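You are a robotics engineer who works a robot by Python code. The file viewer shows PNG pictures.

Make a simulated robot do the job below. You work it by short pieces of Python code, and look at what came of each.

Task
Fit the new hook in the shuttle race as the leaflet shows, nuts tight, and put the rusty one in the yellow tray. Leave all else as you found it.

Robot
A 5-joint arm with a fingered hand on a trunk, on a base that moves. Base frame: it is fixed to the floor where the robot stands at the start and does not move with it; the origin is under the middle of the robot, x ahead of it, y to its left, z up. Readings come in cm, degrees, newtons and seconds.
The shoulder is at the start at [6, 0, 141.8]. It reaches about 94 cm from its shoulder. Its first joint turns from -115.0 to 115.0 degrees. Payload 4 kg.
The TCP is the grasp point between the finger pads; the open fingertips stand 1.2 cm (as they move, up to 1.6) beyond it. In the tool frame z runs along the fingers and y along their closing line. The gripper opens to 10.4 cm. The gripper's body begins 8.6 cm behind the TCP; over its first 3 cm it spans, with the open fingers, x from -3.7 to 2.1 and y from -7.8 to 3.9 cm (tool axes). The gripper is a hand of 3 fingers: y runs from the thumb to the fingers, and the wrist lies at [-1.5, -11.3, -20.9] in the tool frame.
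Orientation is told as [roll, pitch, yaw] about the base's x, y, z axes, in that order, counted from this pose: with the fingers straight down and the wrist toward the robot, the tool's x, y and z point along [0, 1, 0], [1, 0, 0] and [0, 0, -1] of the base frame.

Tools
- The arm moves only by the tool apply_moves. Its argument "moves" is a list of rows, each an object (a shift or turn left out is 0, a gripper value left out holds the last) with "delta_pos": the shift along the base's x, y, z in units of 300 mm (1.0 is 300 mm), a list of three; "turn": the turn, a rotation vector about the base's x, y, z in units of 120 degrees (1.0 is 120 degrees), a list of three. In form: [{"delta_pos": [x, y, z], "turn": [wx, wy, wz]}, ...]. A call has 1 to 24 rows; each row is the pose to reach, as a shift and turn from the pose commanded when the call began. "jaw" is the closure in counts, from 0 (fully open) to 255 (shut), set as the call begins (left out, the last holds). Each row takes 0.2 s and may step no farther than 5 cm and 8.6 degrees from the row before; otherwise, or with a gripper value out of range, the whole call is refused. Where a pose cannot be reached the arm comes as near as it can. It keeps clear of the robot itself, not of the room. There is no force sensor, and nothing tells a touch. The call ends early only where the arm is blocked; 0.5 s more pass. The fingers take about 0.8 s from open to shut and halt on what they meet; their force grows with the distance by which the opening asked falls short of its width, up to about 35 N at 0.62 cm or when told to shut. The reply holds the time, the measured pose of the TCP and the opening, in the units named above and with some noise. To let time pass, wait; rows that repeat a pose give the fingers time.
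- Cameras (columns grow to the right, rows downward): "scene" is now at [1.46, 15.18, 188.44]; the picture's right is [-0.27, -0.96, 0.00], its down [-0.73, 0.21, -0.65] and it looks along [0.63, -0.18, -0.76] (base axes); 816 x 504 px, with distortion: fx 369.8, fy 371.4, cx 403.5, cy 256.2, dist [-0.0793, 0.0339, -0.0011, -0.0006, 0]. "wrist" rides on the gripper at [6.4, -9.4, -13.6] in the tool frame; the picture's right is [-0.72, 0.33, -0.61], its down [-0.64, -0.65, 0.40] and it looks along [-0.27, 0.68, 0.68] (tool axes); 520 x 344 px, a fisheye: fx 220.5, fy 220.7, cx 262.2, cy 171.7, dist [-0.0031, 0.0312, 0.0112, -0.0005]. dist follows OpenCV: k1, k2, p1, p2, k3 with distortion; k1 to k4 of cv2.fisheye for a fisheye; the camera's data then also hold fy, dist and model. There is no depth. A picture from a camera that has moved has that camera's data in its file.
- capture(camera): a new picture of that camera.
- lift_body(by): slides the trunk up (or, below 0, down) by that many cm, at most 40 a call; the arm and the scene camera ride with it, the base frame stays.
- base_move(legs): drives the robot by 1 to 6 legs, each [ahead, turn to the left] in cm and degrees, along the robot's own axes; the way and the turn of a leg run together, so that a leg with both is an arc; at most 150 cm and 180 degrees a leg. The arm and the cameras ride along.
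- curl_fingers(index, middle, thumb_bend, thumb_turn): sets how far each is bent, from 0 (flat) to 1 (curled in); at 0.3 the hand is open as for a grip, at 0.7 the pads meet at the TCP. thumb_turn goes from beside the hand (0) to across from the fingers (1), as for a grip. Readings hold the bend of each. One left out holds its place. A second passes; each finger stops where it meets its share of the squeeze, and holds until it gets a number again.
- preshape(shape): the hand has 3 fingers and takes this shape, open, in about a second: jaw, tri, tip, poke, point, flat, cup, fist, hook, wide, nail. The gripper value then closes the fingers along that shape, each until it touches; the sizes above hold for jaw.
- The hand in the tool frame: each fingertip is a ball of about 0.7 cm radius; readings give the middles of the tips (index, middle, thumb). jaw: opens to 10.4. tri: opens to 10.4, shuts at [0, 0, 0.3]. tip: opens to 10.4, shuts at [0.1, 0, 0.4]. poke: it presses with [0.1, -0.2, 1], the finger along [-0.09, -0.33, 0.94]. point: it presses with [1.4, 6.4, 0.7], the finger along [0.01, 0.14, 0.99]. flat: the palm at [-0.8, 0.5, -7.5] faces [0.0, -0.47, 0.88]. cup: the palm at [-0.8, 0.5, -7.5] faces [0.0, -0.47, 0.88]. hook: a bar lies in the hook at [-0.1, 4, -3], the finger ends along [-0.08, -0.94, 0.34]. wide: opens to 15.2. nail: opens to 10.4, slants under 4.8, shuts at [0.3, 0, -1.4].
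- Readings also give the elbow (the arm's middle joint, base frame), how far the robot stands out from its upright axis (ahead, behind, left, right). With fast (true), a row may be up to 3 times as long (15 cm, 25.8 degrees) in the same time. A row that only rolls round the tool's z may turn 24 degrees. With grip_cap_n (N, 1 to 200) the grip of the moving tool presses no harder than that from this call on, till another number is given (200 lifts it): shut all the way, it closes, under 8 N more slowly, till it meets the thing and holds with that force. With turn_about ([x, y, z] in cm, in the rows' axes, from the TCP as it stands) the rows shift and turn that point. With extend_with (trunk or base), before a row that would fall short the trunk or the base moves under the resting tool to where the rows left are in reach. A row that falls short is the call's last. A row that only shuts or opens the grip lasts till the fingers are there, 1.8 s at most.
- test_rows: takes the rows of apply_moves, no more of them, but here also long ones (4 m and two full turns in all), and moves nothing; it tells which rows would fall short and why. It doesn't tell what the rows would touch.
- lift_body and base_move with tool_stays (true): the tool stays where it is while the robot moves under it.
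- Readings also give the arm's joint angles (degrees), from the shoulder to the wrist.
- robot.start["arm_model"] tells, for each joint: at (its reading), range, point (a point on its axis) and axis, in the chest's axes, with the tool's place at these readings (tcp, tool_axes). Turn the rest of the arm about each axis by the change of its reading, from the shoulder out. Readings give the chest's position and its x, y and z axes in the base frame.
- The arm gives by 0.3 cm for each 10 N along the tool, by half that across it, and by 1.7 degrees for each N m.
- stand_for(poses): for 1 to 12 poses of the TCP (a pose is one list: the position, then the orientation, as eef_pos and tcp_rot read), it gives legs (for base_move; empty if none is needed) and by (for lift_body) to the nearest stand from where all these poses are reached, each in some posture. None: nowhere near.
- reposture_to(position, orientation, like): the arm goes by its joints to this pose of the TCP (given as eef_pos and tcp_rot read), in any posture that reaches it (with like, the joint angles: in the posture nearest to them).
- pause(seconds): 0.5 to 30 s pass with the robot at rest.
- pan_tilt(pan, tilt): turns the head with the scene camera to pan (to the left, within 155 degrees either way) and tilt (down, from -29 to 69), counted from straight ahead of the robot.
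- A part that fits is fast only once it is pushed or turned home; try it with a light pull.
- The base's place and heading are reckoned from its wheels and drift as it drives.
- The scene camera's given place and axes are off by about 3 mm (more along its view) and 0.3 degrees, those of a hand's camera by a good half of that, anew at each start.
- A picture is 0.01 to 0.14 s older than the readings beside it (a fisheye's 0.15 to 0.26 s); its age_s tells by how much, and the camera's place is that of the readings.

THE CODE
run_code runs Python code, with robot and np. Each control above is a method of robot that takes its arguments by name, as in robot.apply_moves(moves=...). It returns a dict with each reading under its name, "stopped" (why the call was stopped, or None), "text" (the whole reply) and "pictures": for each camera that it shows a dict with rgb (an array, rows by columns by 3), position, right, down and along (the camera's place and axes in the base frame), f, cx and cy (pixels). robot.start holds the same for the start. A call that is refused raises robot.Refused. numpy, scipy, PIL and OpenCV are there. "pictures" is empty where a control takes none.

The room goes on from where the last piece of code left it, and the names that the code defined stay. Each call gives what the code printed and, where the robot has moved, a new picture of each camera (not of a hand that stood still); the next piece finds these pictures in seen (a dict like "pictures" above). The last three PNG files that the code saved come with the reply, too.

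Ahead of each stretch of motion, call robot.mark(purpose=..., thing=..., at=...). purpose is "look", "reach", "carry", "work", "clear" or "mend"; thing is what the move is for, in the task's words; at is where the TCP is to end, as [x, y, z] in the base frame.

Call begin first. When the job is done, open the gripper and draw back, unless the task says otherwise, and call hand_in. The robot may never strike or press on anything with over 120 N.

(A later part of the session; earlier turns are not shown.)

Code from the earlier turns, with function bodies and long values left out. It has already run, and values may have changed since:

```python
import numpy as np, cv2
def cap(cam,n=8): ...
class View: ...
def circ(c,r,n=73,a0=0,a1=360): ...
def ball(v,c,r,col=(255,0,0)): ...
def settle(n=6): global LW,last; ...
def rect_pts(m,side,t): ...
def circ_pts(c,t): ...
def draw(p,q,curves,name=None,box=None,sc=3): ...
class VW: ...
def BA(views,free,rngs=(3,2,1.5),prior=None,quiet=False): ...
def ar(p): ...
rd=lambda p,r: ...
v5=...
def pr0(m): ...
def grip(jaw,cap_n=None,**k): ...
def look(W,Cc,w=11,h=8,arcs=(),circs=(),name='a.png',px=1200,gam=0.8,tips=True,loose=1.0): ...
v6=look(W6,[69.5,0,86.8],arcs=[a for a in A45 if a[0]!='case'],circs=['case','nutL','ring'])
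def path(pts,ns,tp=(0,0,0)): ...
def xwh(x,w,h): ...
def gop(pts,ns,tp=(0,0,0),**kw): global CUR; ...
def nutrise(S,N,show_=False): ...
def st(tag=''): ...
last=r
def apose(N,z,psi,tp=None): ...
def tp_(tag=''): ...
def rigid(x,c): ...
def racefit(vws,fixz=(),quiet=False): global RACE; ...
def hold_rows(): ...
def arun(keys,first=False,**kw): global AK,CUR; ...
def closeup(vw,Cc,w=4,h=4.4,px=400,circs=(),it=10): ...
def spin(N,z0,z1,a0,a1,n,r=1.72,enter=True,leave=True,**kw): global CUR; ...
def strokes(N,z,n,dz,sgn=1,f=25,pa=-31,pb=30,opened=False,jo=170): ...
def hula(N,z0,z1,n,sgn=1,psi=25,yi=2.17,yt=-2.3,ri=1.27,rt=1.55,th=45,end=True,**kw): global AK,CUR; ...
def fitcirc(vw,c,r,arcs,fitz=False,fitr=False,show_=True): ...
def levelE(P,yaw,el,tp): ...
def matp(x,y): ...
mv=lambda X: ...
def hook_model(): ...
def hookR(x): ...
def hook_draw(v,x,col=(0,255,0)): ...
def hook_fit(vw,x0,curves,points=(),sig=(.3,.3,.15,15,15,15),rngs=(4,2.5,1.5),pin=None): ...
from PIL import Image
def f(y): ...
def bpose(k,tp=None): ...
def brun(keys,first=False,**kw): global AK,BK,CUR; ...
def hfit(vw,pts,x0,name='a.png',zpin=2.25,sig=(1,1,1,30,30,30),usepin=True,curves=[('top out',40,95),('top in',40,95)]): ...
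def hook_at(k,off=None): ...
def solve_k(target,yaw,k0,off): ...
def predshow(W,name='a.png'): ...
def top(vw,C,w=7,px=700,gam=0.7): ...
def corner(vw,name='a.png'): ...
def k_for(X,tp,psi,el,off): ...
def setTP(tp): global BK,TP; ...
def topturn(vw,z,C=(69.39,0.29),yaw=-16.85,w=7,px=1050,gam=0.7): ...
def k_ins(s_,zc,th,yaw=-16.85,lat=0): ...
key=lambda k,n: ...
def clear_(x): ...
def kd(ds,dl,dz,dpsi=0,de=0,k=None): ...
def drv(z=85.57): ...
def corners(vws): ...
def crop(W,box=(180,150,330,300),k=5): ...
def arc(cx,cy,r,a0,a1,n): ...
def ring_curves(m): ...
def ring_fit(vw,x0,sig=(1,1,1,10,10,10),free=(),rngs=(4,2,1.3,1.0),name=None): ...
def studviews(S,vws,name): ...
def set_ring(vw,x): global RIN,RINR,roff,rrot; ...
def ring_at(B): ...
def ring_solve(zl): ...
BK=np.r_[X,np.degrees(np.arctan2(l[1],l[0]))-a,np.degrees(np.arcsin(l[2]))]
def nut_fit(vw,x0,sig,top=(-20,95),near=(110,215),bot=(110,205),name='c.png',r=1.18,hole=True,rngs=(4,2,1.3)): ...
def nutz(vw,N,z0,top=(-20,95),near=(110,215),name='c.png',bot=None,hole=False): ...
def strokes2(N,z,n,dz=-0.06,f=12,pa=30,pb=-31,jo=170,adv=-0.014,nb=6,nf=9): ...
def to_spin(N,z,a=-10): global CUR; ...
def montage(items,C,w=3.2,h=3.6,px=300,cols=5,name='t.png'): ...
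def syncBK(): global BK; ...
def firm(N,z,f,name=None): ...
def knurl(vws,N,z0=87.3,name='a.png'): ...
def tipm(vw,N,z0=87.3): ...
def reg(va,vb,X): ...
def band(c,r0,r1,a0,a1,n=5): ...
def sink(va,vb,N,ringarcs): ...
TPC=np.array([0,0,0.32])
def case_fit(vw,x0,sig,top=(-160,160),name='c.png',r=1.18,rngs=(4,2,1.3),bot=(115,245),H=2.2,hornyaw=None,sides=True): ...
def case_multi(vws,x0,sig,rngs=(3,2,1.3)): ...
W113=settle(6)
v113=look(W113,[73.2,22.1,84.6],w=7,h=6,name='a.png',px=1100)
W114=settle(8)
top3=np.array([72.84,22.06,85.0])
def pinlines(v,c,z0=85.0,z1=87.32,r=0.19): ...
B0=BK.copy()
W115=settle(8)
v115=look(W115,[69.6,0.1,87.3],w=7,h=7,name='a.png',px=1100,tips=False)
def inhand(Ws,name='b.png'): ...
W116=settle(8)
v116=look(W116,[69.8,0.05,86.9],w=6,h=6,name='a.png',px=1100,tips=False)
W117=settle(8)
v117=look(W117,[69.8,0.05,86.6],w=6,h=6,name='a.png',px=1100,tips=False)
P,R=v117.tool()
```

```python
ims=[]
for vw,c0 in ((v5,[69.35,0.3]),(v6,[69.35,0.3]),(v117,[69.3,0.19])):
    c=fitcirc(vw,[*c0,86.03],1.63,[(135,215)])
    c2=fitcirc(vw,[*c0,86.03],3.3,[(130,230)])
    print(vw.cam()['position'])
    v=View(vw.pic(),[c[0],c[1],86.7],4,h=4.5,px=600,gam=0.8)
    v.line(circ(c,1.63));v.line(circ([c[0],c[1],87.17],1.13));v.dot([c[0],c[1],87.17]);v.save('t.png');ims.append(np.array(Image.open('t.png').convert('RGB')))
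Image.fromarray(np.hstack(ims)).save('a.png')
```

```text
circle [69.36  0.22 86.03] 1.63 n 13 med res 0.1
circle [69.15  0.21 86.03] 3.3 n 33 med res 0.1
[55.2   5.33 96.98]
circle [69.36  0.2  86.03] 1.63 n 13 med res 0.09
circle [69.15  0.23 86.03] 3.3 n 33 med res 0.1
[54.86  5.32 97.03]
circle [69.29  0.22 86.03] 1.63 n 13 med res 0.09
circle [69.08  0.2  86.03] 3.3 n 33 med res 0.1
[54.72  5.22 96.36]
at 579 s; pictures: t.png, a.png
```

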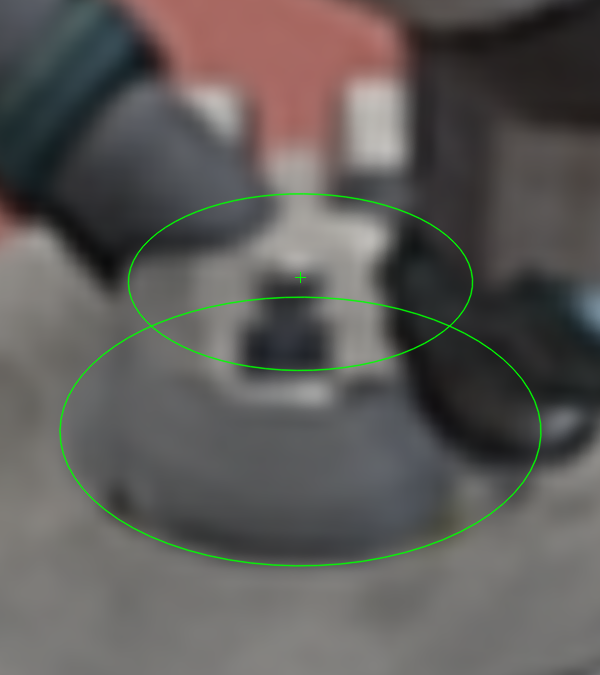

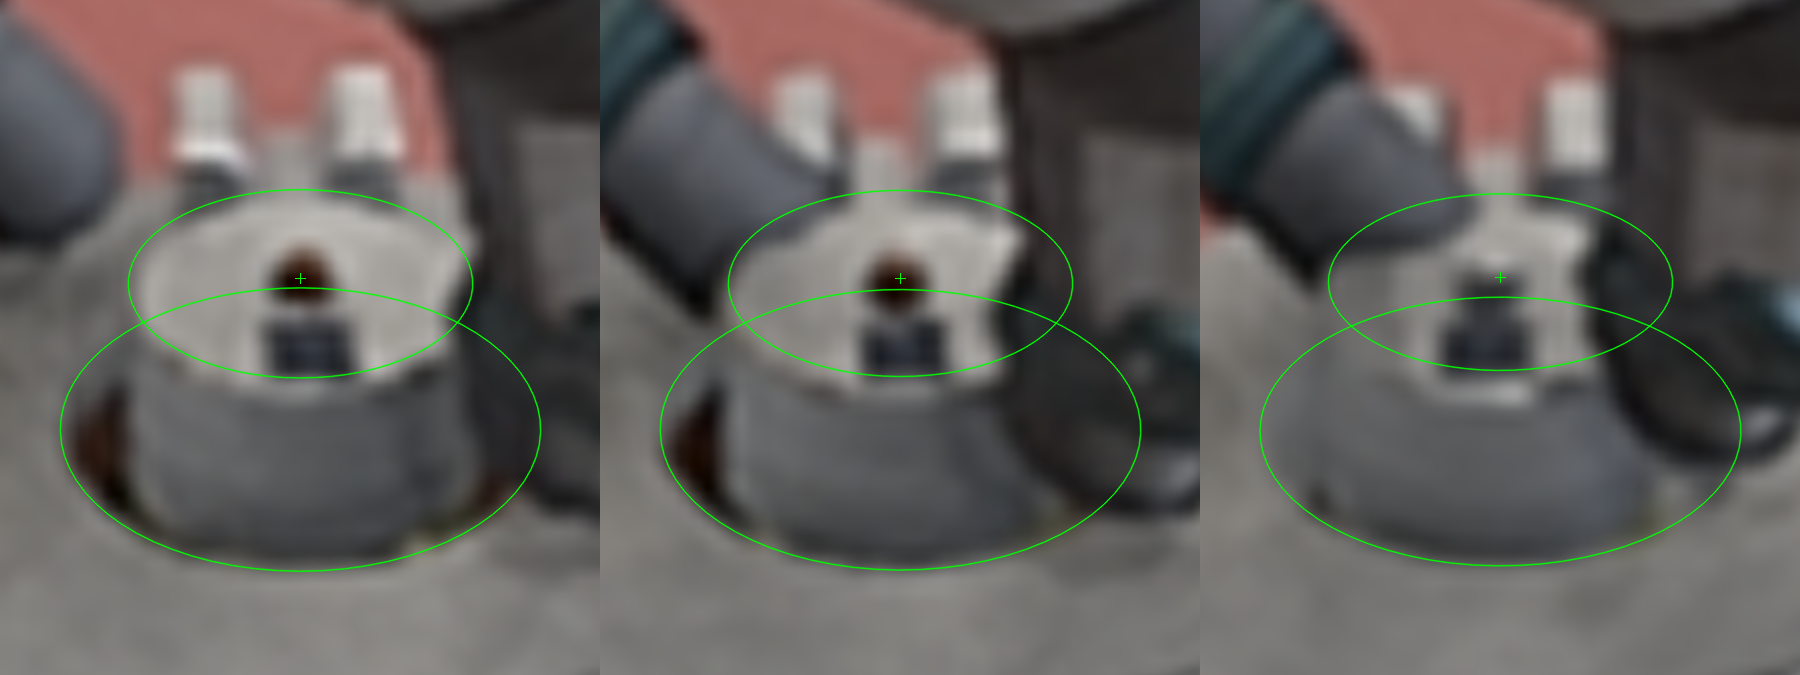

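```python
P,R=v117.tool();tp=np.array(last['fingertips']);print([(P+R@t).round(2) for t in tp]);print({k:last[k] for k in last if k not in('pictures','text')})
ims=[]
for vw,t in ((v116,[[-0.03,1.41,0.45],[0.12,-1.84,0.27]]),(v117,tp[[0,2]])):
    P,R=vw.tool();v=View(vw.pic(),[69.4,0.15,87.2],6,h=5,px=850,gam=0.7)
    for x in t: ball(v,P+R@np.array(x),0.7);v.dot(P+R@np.array(x))
    v.save('t.png');ims.append(np.array(Image.open('t.png').convert('RGB')))
Image.fromarray(np.hstack(ims)).save('a.png')
```

```text
[array([70.17,  0.68, 86.96]), array([68.03,  1.48, 92.92]), array([68.23, -0.89, 87.06])]
{'stopped': None, 'time': 577.8, 'eef_pos': [69.25, 0.17, 87.3], 'tcp_rot': [-25.9, -2.6, 29.9], 'opening': 1.52, 'shape': 'tip', 'bend': [0.68, 1.0, 0.63, 1.0], 'fingertips': [[0.19, 1.02, 0.27], [-0.85, -0.16, -5.92], [-0.25, -1.44, 0.25]], 'joint angles': [-1.1, 47.3, 0.0, 120.3, 0.0, -34.1, -37.0], 'elbow': [43.37, 0.63, 140.13], 'trunk travel left (down, up)': [-71.1, 27.9], 'robot x, y, heading': [10.06, 0.19, -0.1], 'stands out': [62.3, 28.6, 32.6, 32.6], 'chest position': [10.17, 0.02, 119.78], 'chest axes': [[1.0, 0.0003, 0.0], [-0.0003, 1.0, 0.0], [0.0, 0.0, 1.0]], 'head pan, tilt': [-15.8, 49.4]}
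at 579 s; pictures: t.png, a.png
```

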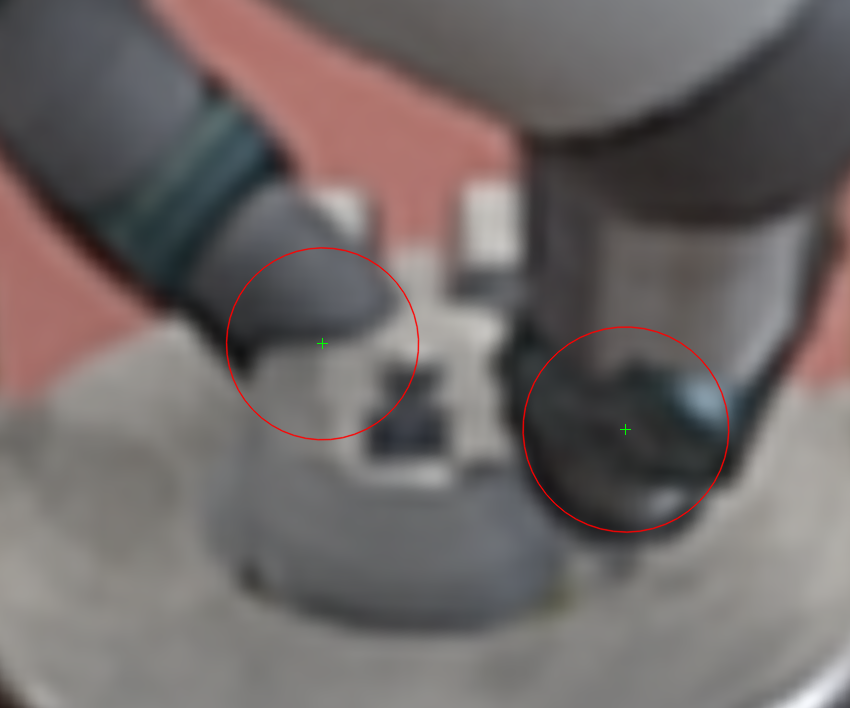

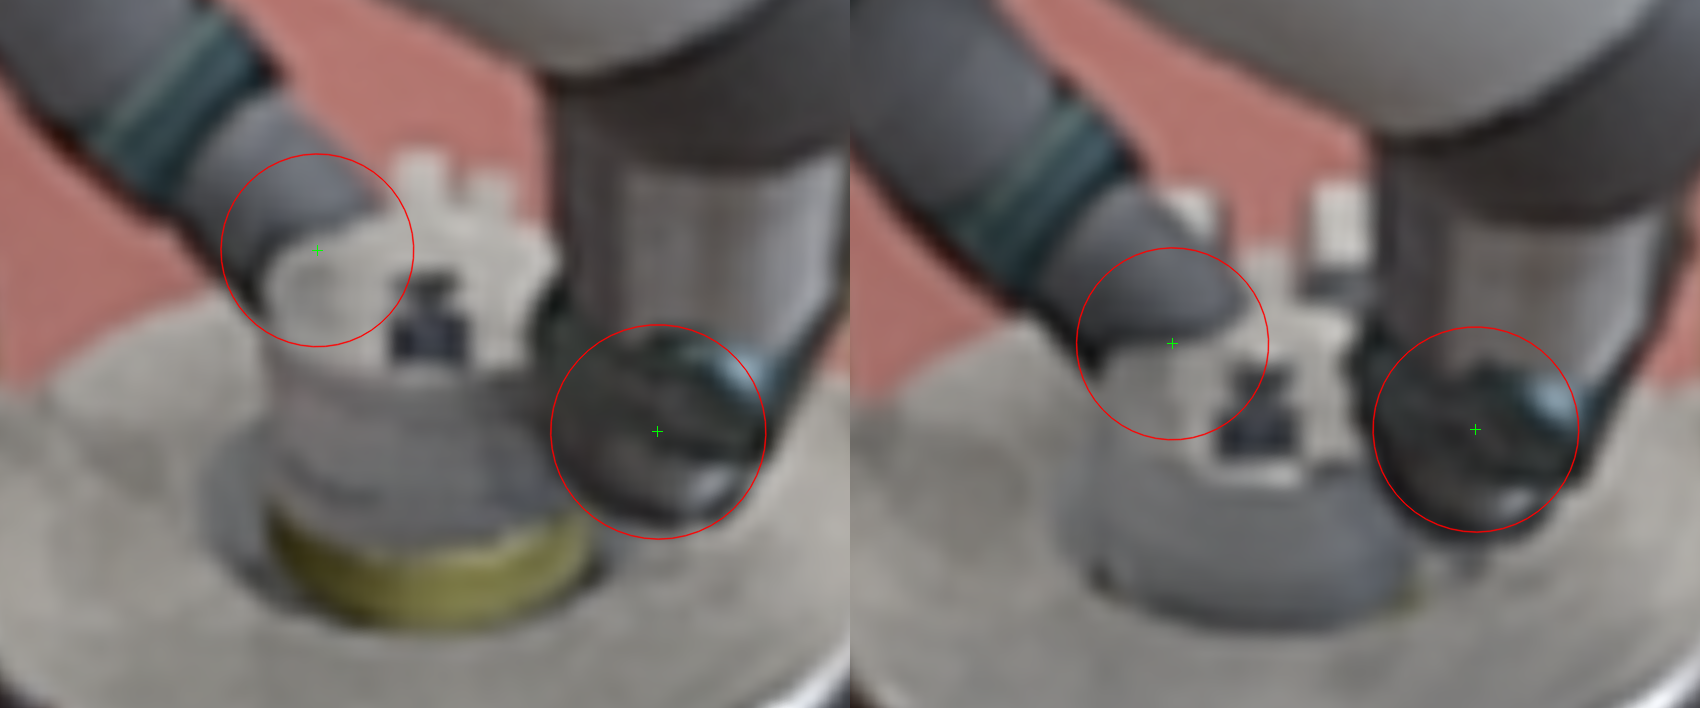

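```python
robot.mark(purpose='work',thing='bobbin case',at=[69.2,0.1,87.8])
B117=BK.copy()
r=brun([(BK[:2],BK[2]+0.65,BK[3],BK[4],4)],first=True,jaw=255,grip_cap_n=3,quiet=True)
W118=settle(8);v118=look(W118,[69.8,0.05,86.6],w=6,h=6,name='a.png',px=1100,tips=False);P,R=v118.tool();print(P+R@TPC,BK);tp_()
def casepic(vws,name='b.png',c=(69.3,0.2)):
    ims=[]
    for vw in vws:
        v=View(vw.pic(),[c[0],c[1],86.7],4,h=4.5,px=600,gam=0.8)
        v.line(circ([*c,86.03],1.63));v.line(circ([*c,87.17],1.13));v.dot([*c,87.17]);v.save(name);ims.append(np.array(Image.open(name).convert('RGB')))
    Image.fromarray(np.hstack(ims)).save(name)
casepic([v117,v118])
```

```text
tool [69.2   0.12 87.78] [-25.78  -2.51  30.02] d [ 0.02  0.06 -0.03  0.01 -0.02 -0.04] off cmd [-0.02 -0.06 -0.01] rms 0.21
[69.28  0.   87.49] [69.31  0.01 87.52 28.76  2.72]
 open 1.52 [[0.09, 1.06, 0.4], [-0.06, -1.64, 0.29]] pos err [-0.05 -0.16  0.05] rot err [ 0.04 -0.03  0.08]
at 582 s; pictures: scene, wrist, a.png, b.png
```

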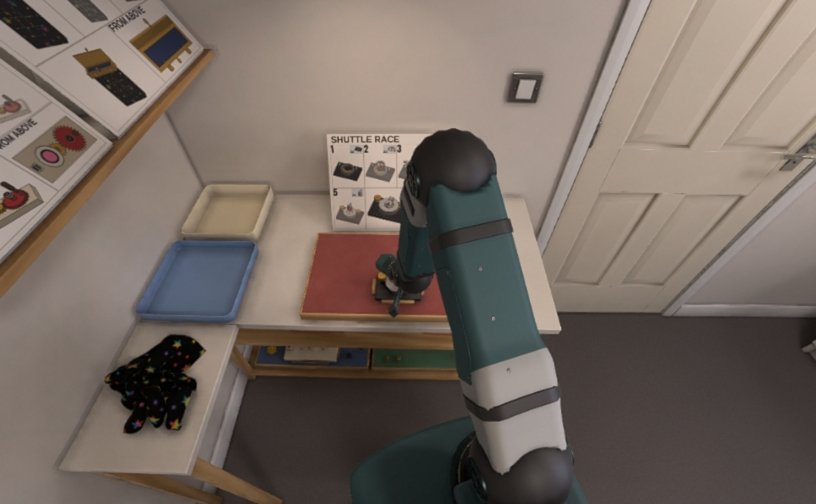

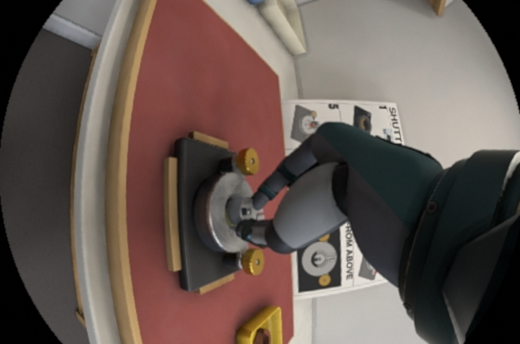

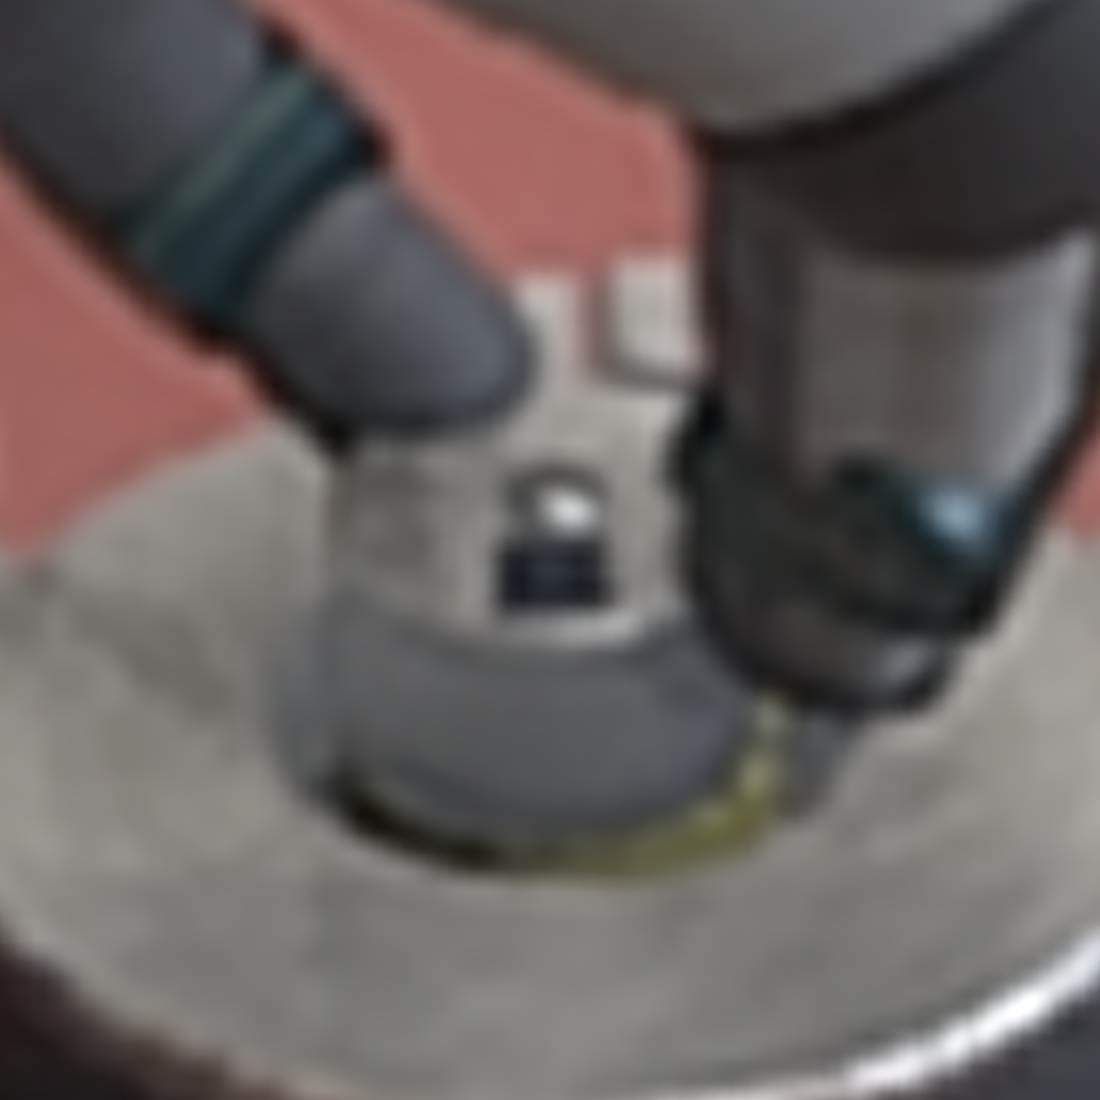

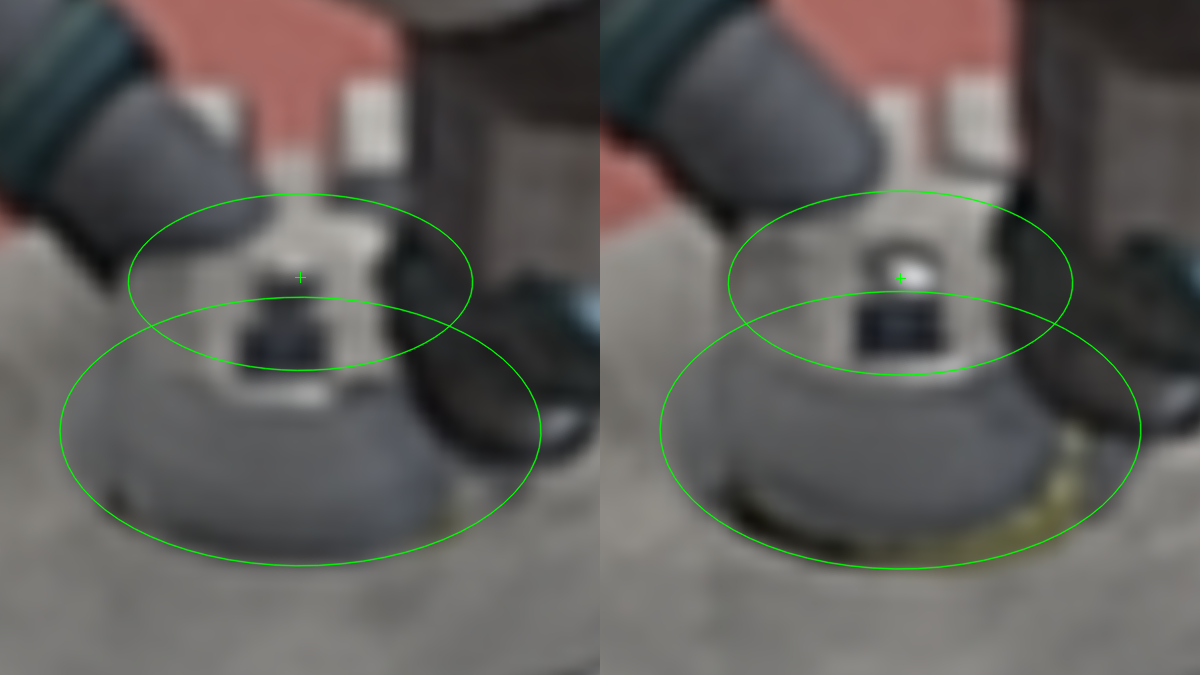

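```python
sc=cap('scene',10)
im=(sc['f32'] if 'f32' in sc else sc['rgb']).astype(np.float32)
import cv2
c=cv2.resize(im[185:235,325:415],None,fx=12,fy=12,interpolation=cv2.INTER_CUBIC)
Image.fromarray(np.clip(c,0,255).astype(np.uint8)).save('a.png')
w=(W113['f32'] if 'f32' in W113 else W113['rgb']).astype(np.float32)
c=cv2.resize(np.ascontiguousarray(np.rot90(w[255:325,295:365])),None,fx=13,fy=13,interpolation=cv2.INTER_CUBIC)
Image.fromarray(np.clip(c*1.15,0,255).astype(np.uint8)).save('b.png')
print(im.max(),w.max())
```

```text
215.3 231.83333
at 582 s; pictures: a.png, b.png
```

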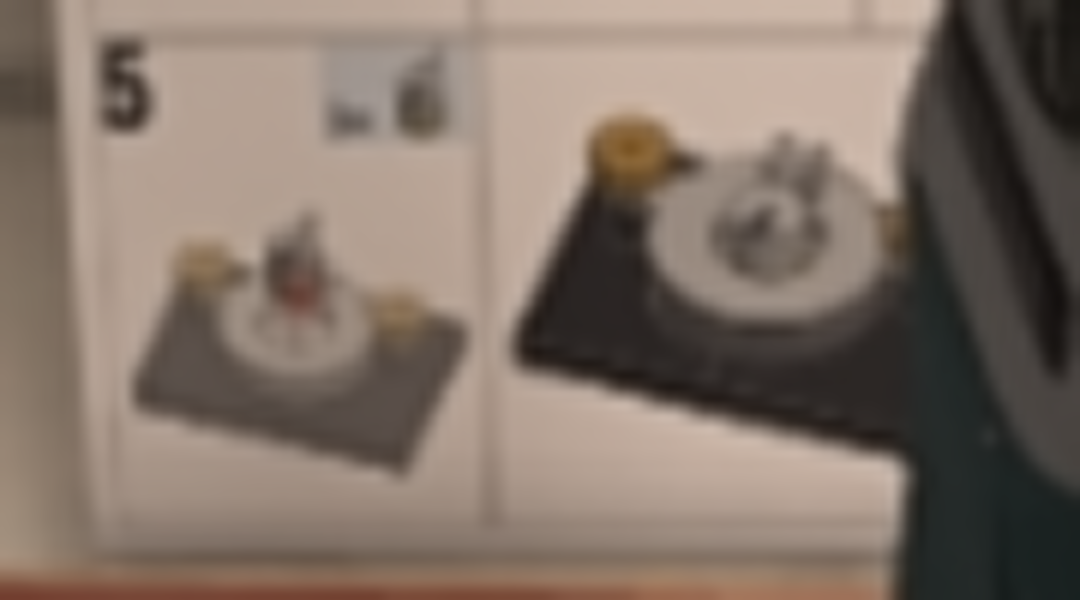

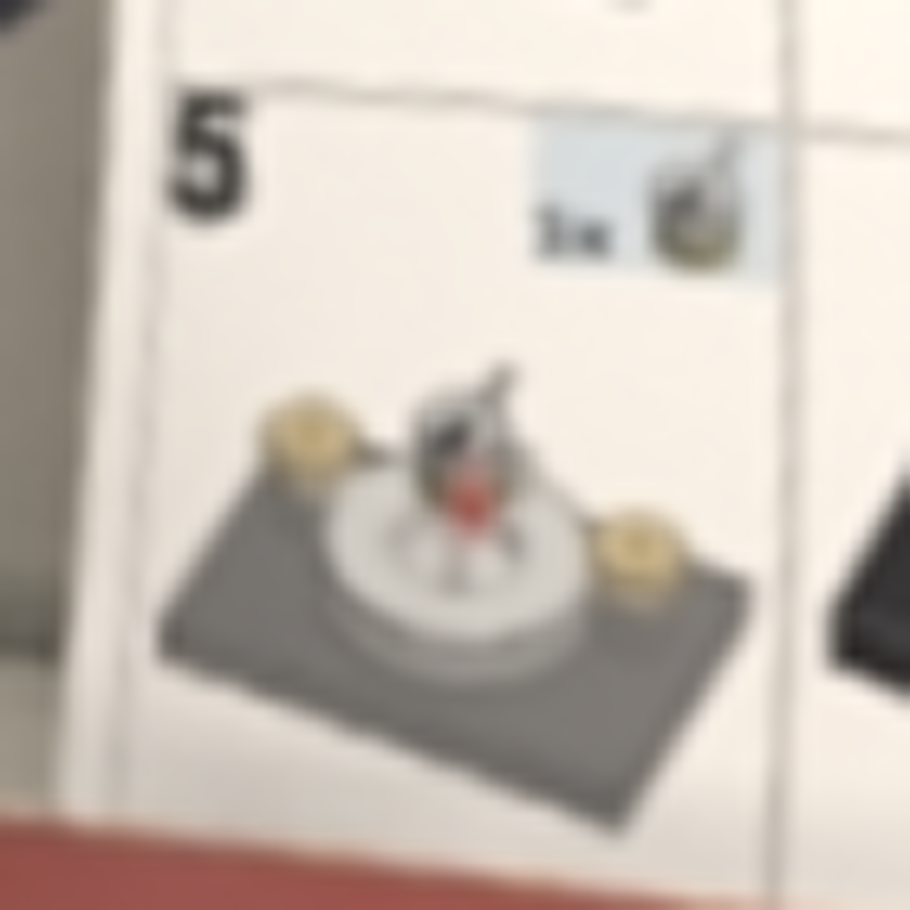

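```python
robot.mark(purpose='work',thing='bobbin case',at=[69.2,0.1,87.5])
r=brun([(BK[:2],BK[2]-0.3,BK[3],BK[4],2)],quiet=True)
robot.mark(purpose='clear',thing='bobbin case',at=[69.2,0.1,87.5])
r=grip(172,quiet=True)
W119=settle(8);v119=look(W119,[69.8,0.05,86.6],w=6,h=6,name='a.png',px=1100,tips=False);P,R=v119.tool();print(P+R@TPC,BK);tp_()
casepic([v117,v118,v119])
```

```text
tool [69.17  0.09 87.49] [-25.83  -2.43  29.94] d [ 0.07 -0.01 -0.04 -0.02 -0.02 -0.01] off cmd [-0.05 -0.09  0.  ] rms 0.27
[69.25 -0.02 87.2 ] [69.31  0.01 87.22 28.76  2.72]
 open 3.59 [[-0.05, 2.44, 0.37], [0.03, -2.43, 0.3]] pos err [-0.1  -0.14  0.11] rot err [ 0.04 -0.03 -0.12]
at 584 s; pictures: scene, wrist, a.png, b.png
```

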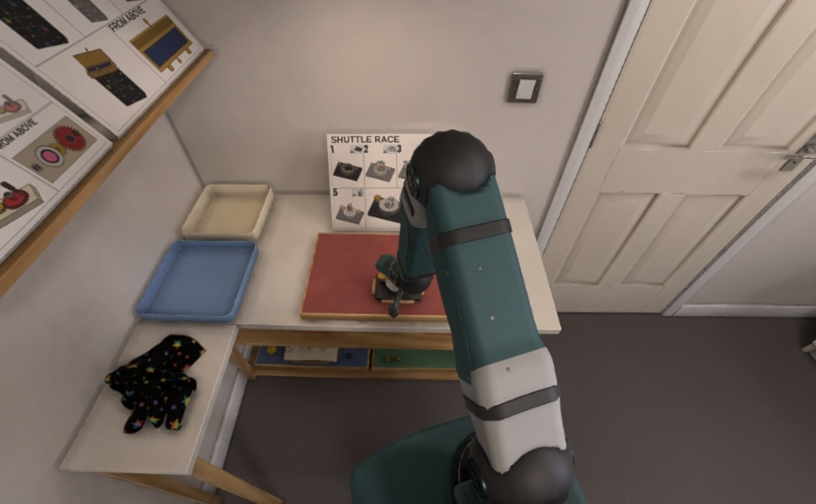

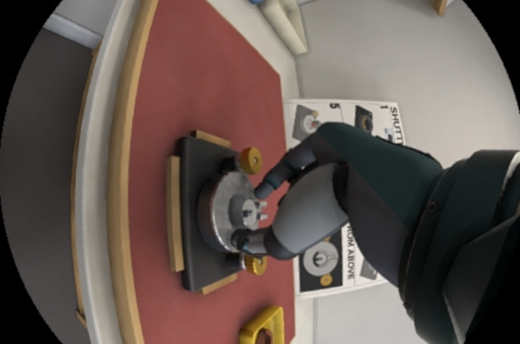

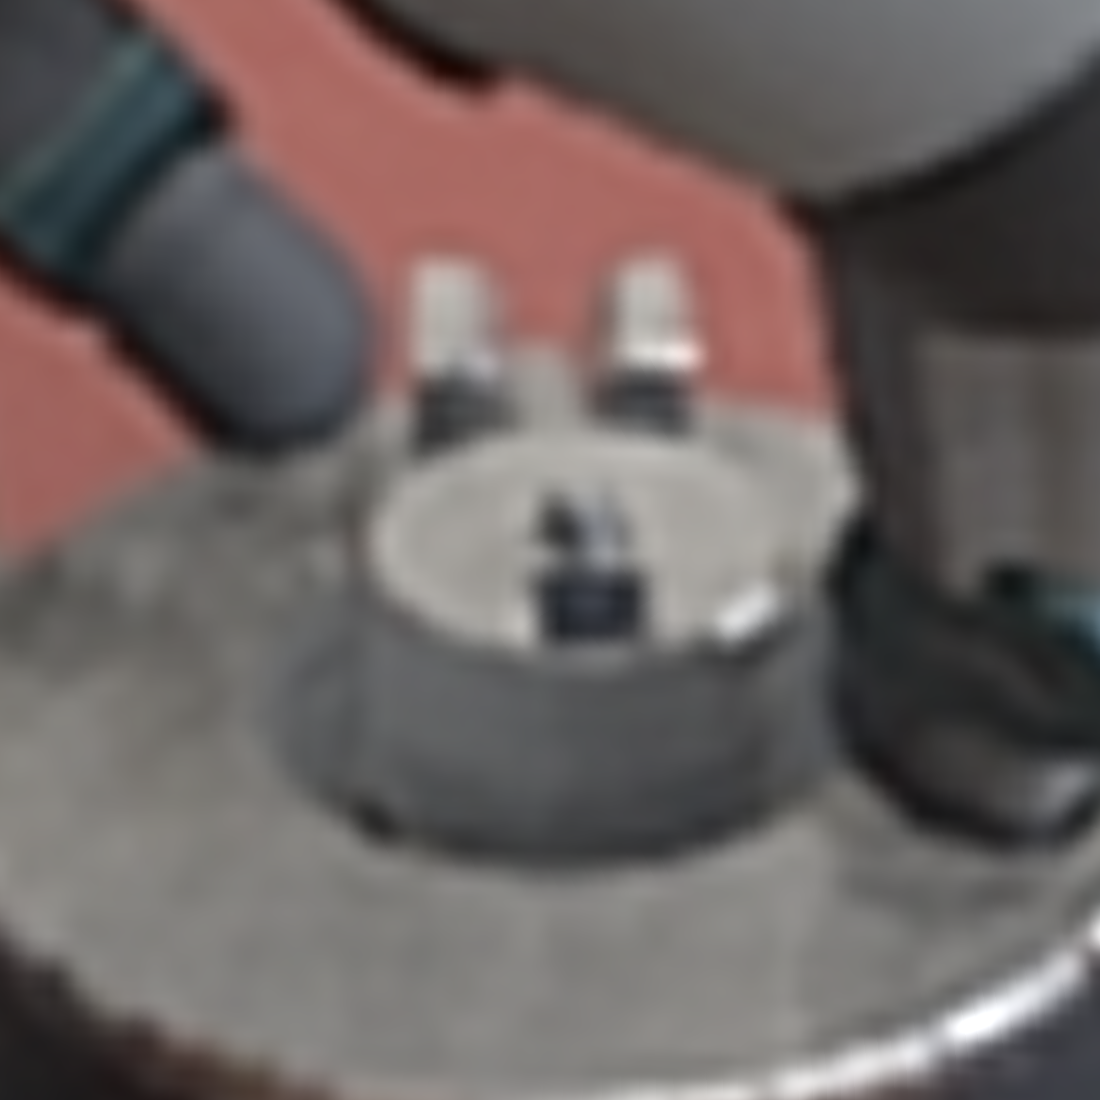

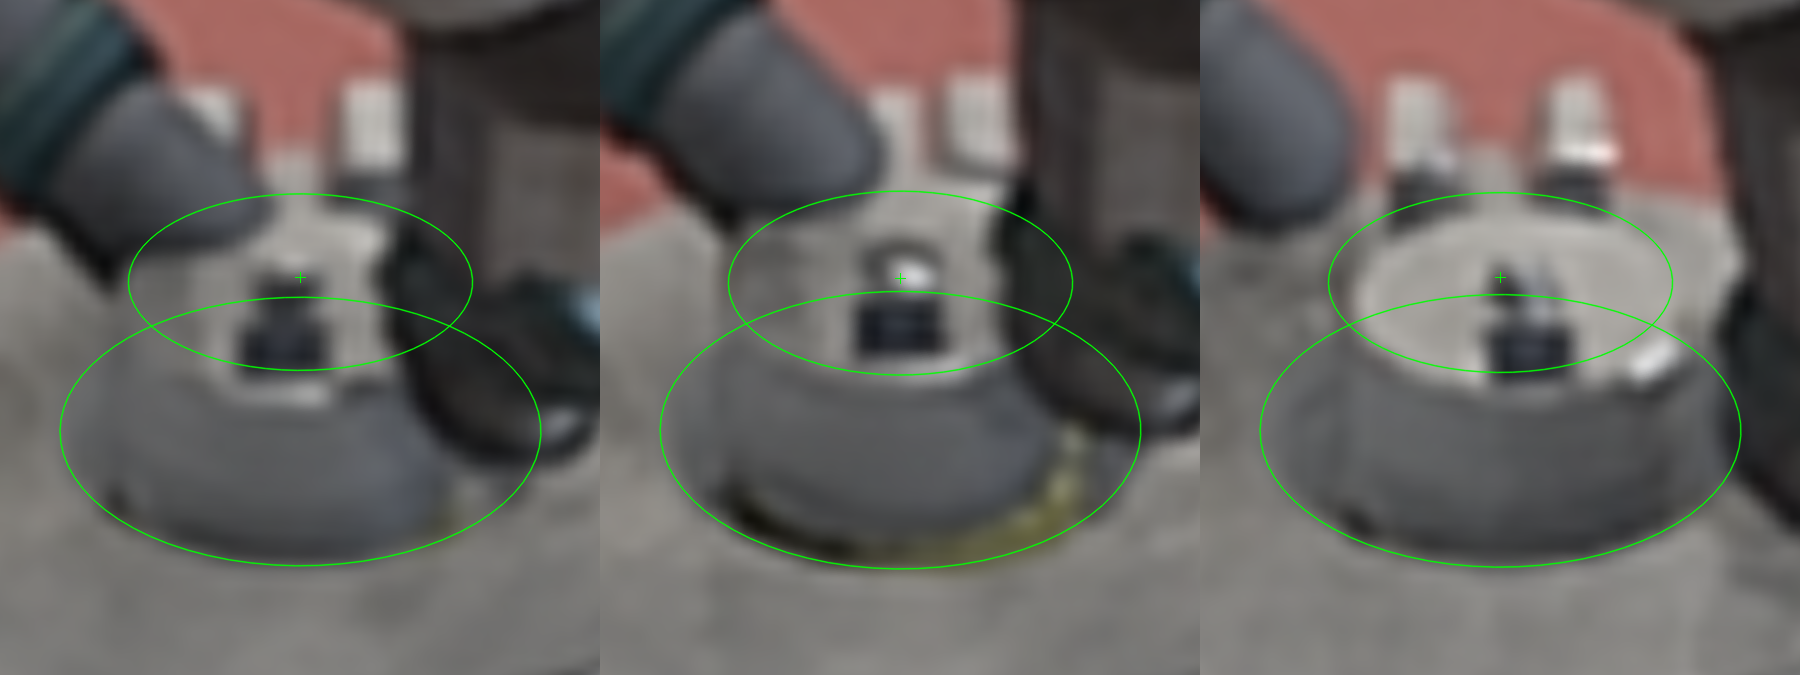

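```python
robot.mark(purpose='work',thing='bobbin case',at=[69.4,-0.2,88.0])
r=brun([([69.45,-0.25],88.8,BK[3],BK[4],3)],quiet=True)
r=brun([([69.5,-0.32],88.7,BK[3],BK[4],2),([69.5,-0.32],87.7,BK[3],BK[4],4)],jaw=255,grip_cap_n=20,quiet=True)
W120=settle(8);v120=look(W120,[69.8,0.05,86.9],w=6,h=6,name='a.png',px=1100,tips=True);P,R=v120.tool();print(P+R@TPC,BK);tp_()
casepic([v119,v120])
```

```text
tool [69.39 -0.22 88.25] [-26.15  -2.58  29.82] d [-0.    0.05 -0.   -0.   -0.01  0.02] off cmd [-0.02 -0.08  0.29] rms 0.18
[69.47 -0.34 87.97] [69.5  -0.32 87.7  28.76  2.72]
 open 0.0 [[0.2, 0.37, 0.3], [-0.22, -0.38, 0.27]] pos err [ 0.01 -0.17  0.29] rot err [-0.17 -0.27  0.11]
at 589 s; pictures: scene, wrist, a.png, b.png
```

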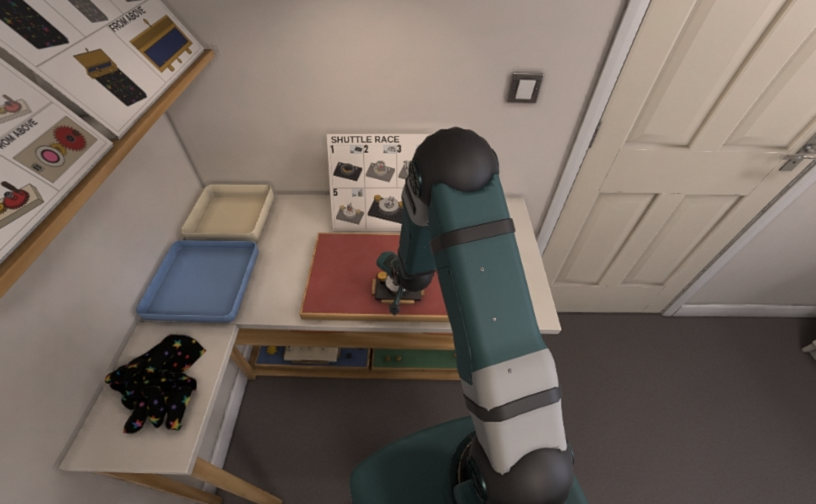

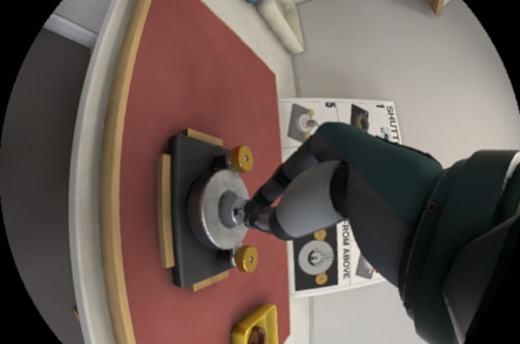

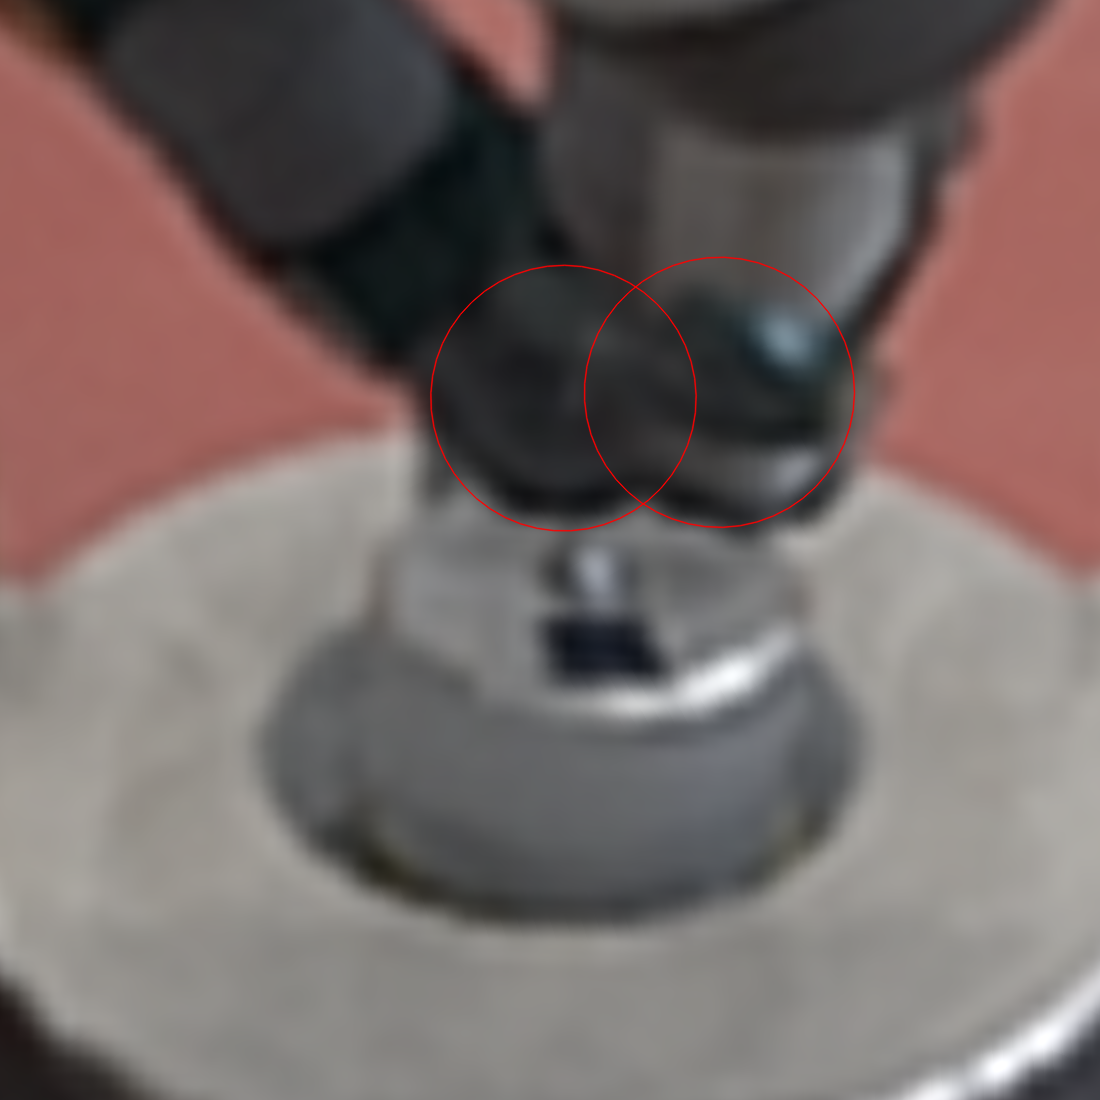

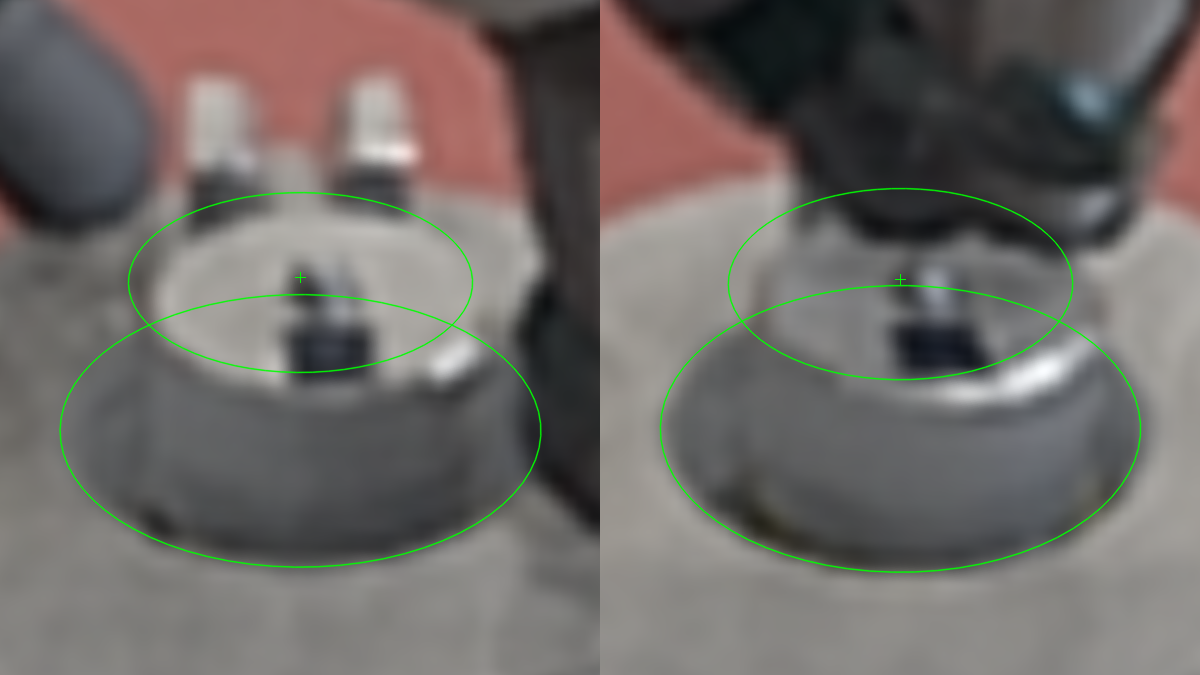

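```python
robot.mark(purpose='work',thing='bobbin case',at=[69.3,0.1,87.4])
r=brun([([69.47,-0.27],88.45,BK[3],BK[4],2)],quiet=True)
r=brun([([69.38,-0.03],88.4,BK[3],BK[4],3),([69.37,-0.01],87.13,BK[3],BK[4],4)],jaw=174,quiet=True)
W121=settle(8);v121=look(W121,[69.8,0.05,86.6],w=6,h=6,name='a.png',px=1100,tips=True);P,R=v121.tool();print(P+R@TPC,BK);tp_()
casepic([v119,v120,v121])
```

```text
tool [69.2   0.06 87.47] [-25.82  -2.33  29.93] d [-0.02  0.   -0.04 -0.05 -0.    0.03] off cmd [-0.08 -0.1   0.07] rms 0.22
[69.28 -0.05 87.18] [69.37 -0.01 87.13 28.76  2.72]
 open 3.45 [[0.0, 2.38, 0.34], [0.1, -2.44, 0.29]] pos err [ 0.03 -0.11  0.19] rot err [-0.01  0.06 -0.21]
at 592 s; pictures: scene, wrist, a.png, b.png
```

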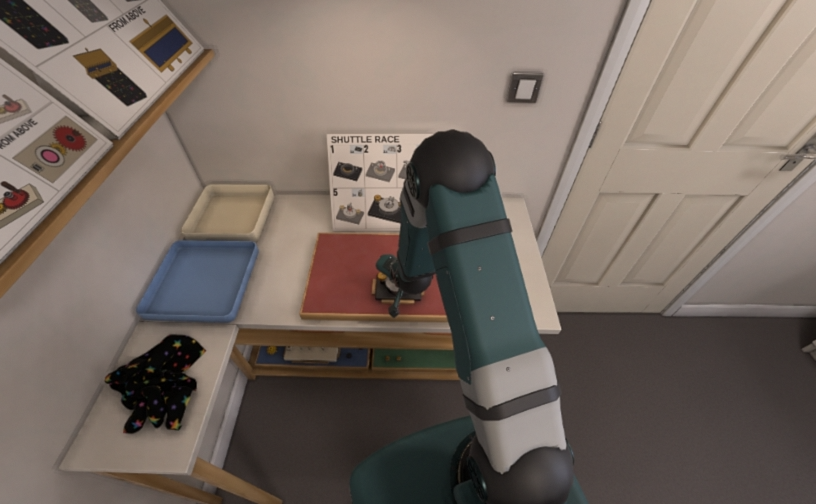

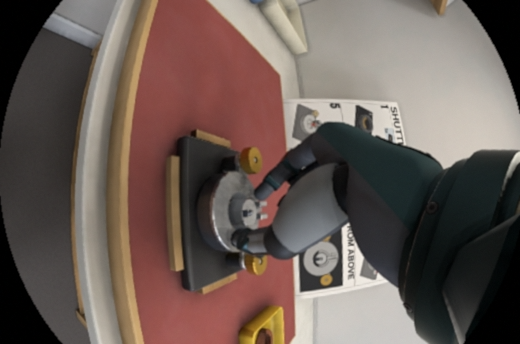

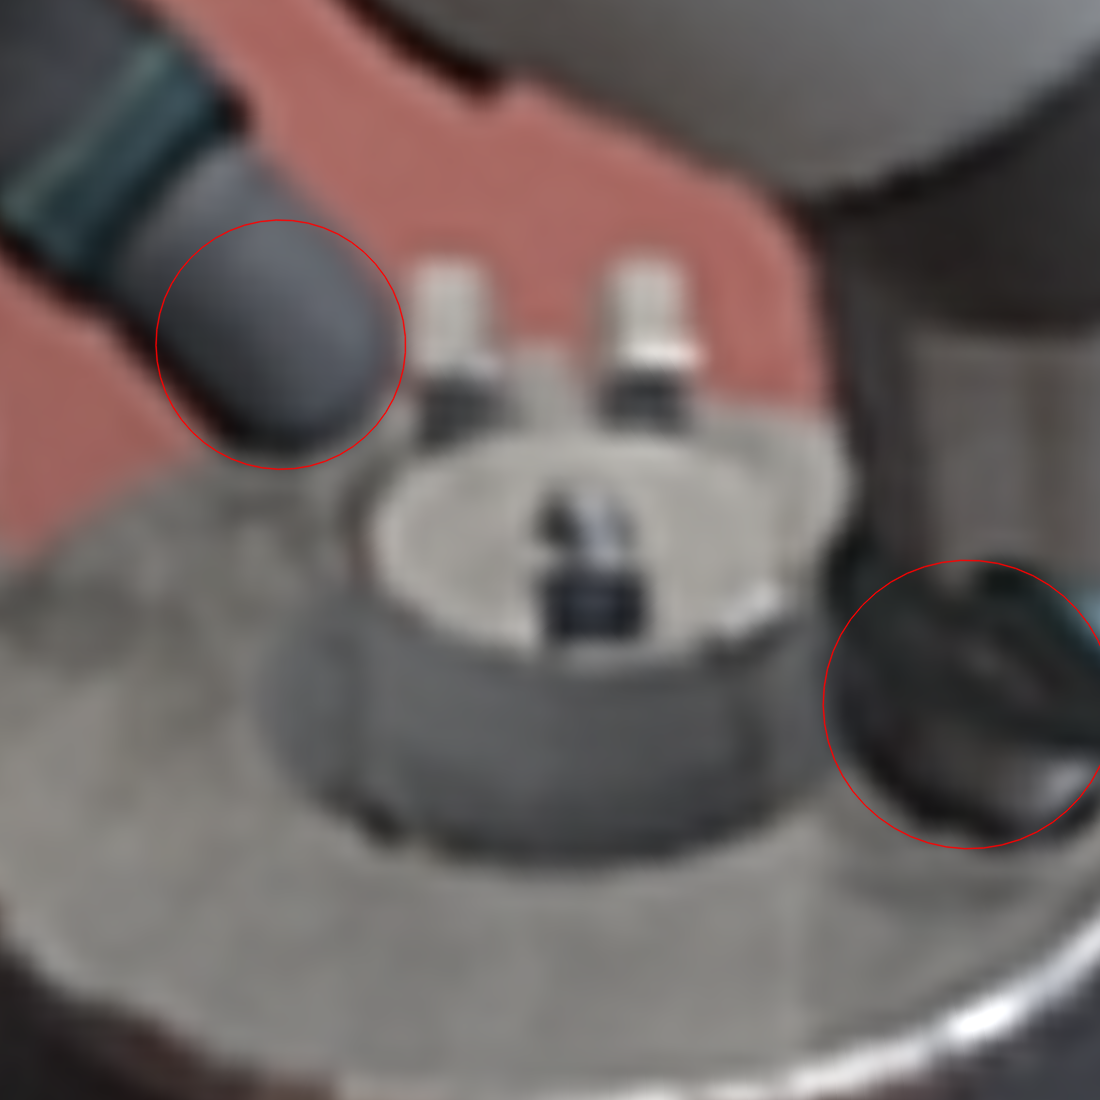

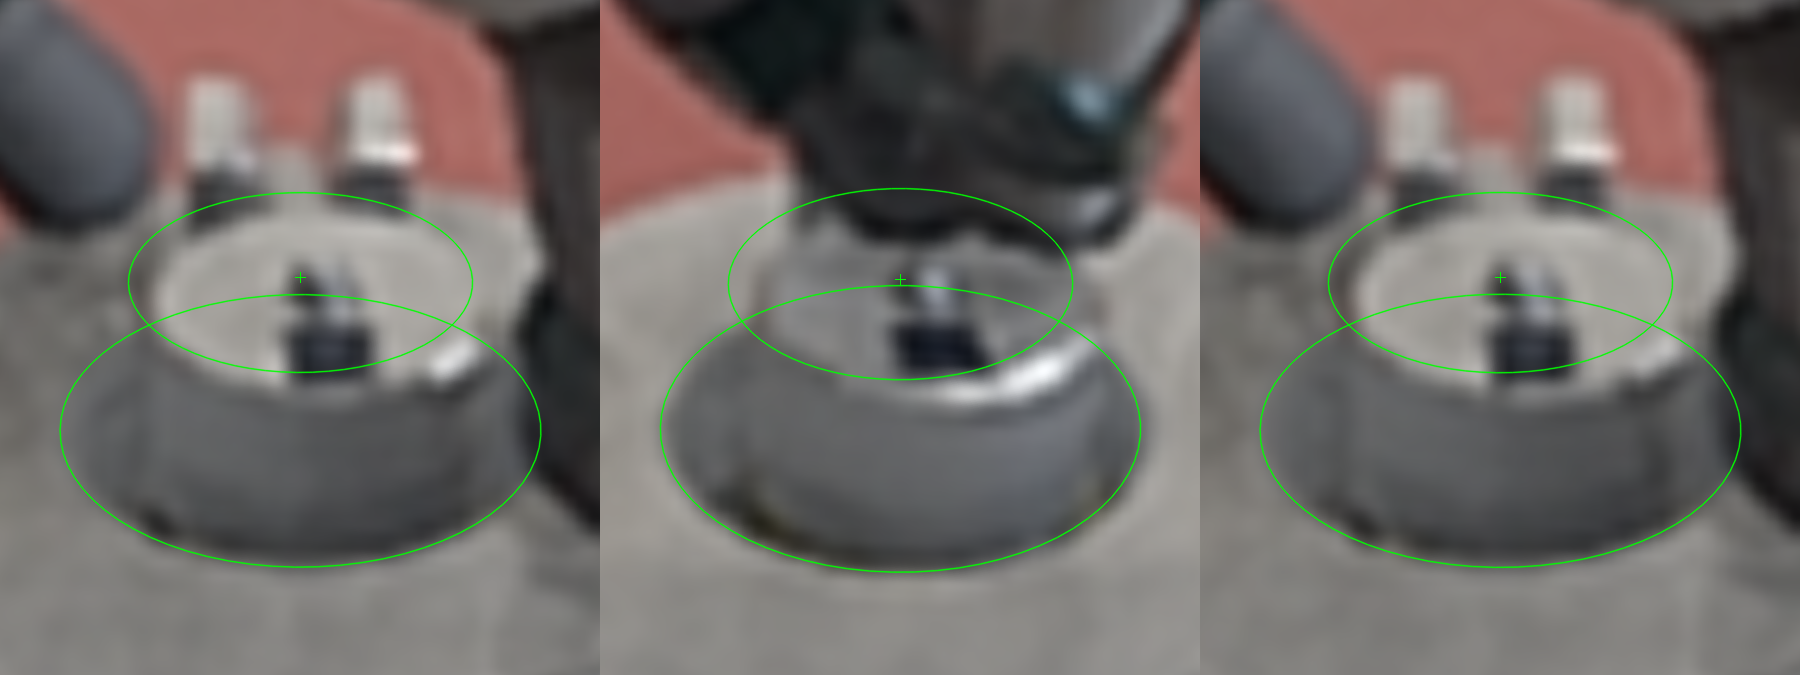

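```python
r=brun([([69.34,0.06],87.19,BK[3],BK[4],2)],jaw=255,grip_cap_n=3,quiet=True)
W122=settle(8);v122=look(W122,[69.8,0.05,86.6],w=6,h=6,name='a.png',px=1100,tips=True);P,R=v122.tool();print(P+R@TPC,BK);tp_()
casepic([v121,v122])
```

```text
tool [69.11  0.2  87.73] [-25.81  -2.49  30.05] d [-0.03  0.12 -0.   -0.01 -0.01  0.04] off cmd [-0.14 -0.04  0.27] rms 0.2
[69.19  0.08 87.44] [69.34  0.06 87.19 28.76  2.72]
 open 1.53 [[0.16, 1.51, 0.31], [-0.19, -0.92, 0.21]] pos err [-0.02 -0.2   0.33] rot err [ 0.04 -0.03 -0.18]
at 594 s; pictures: scene, wrist, a.png, b.png
```

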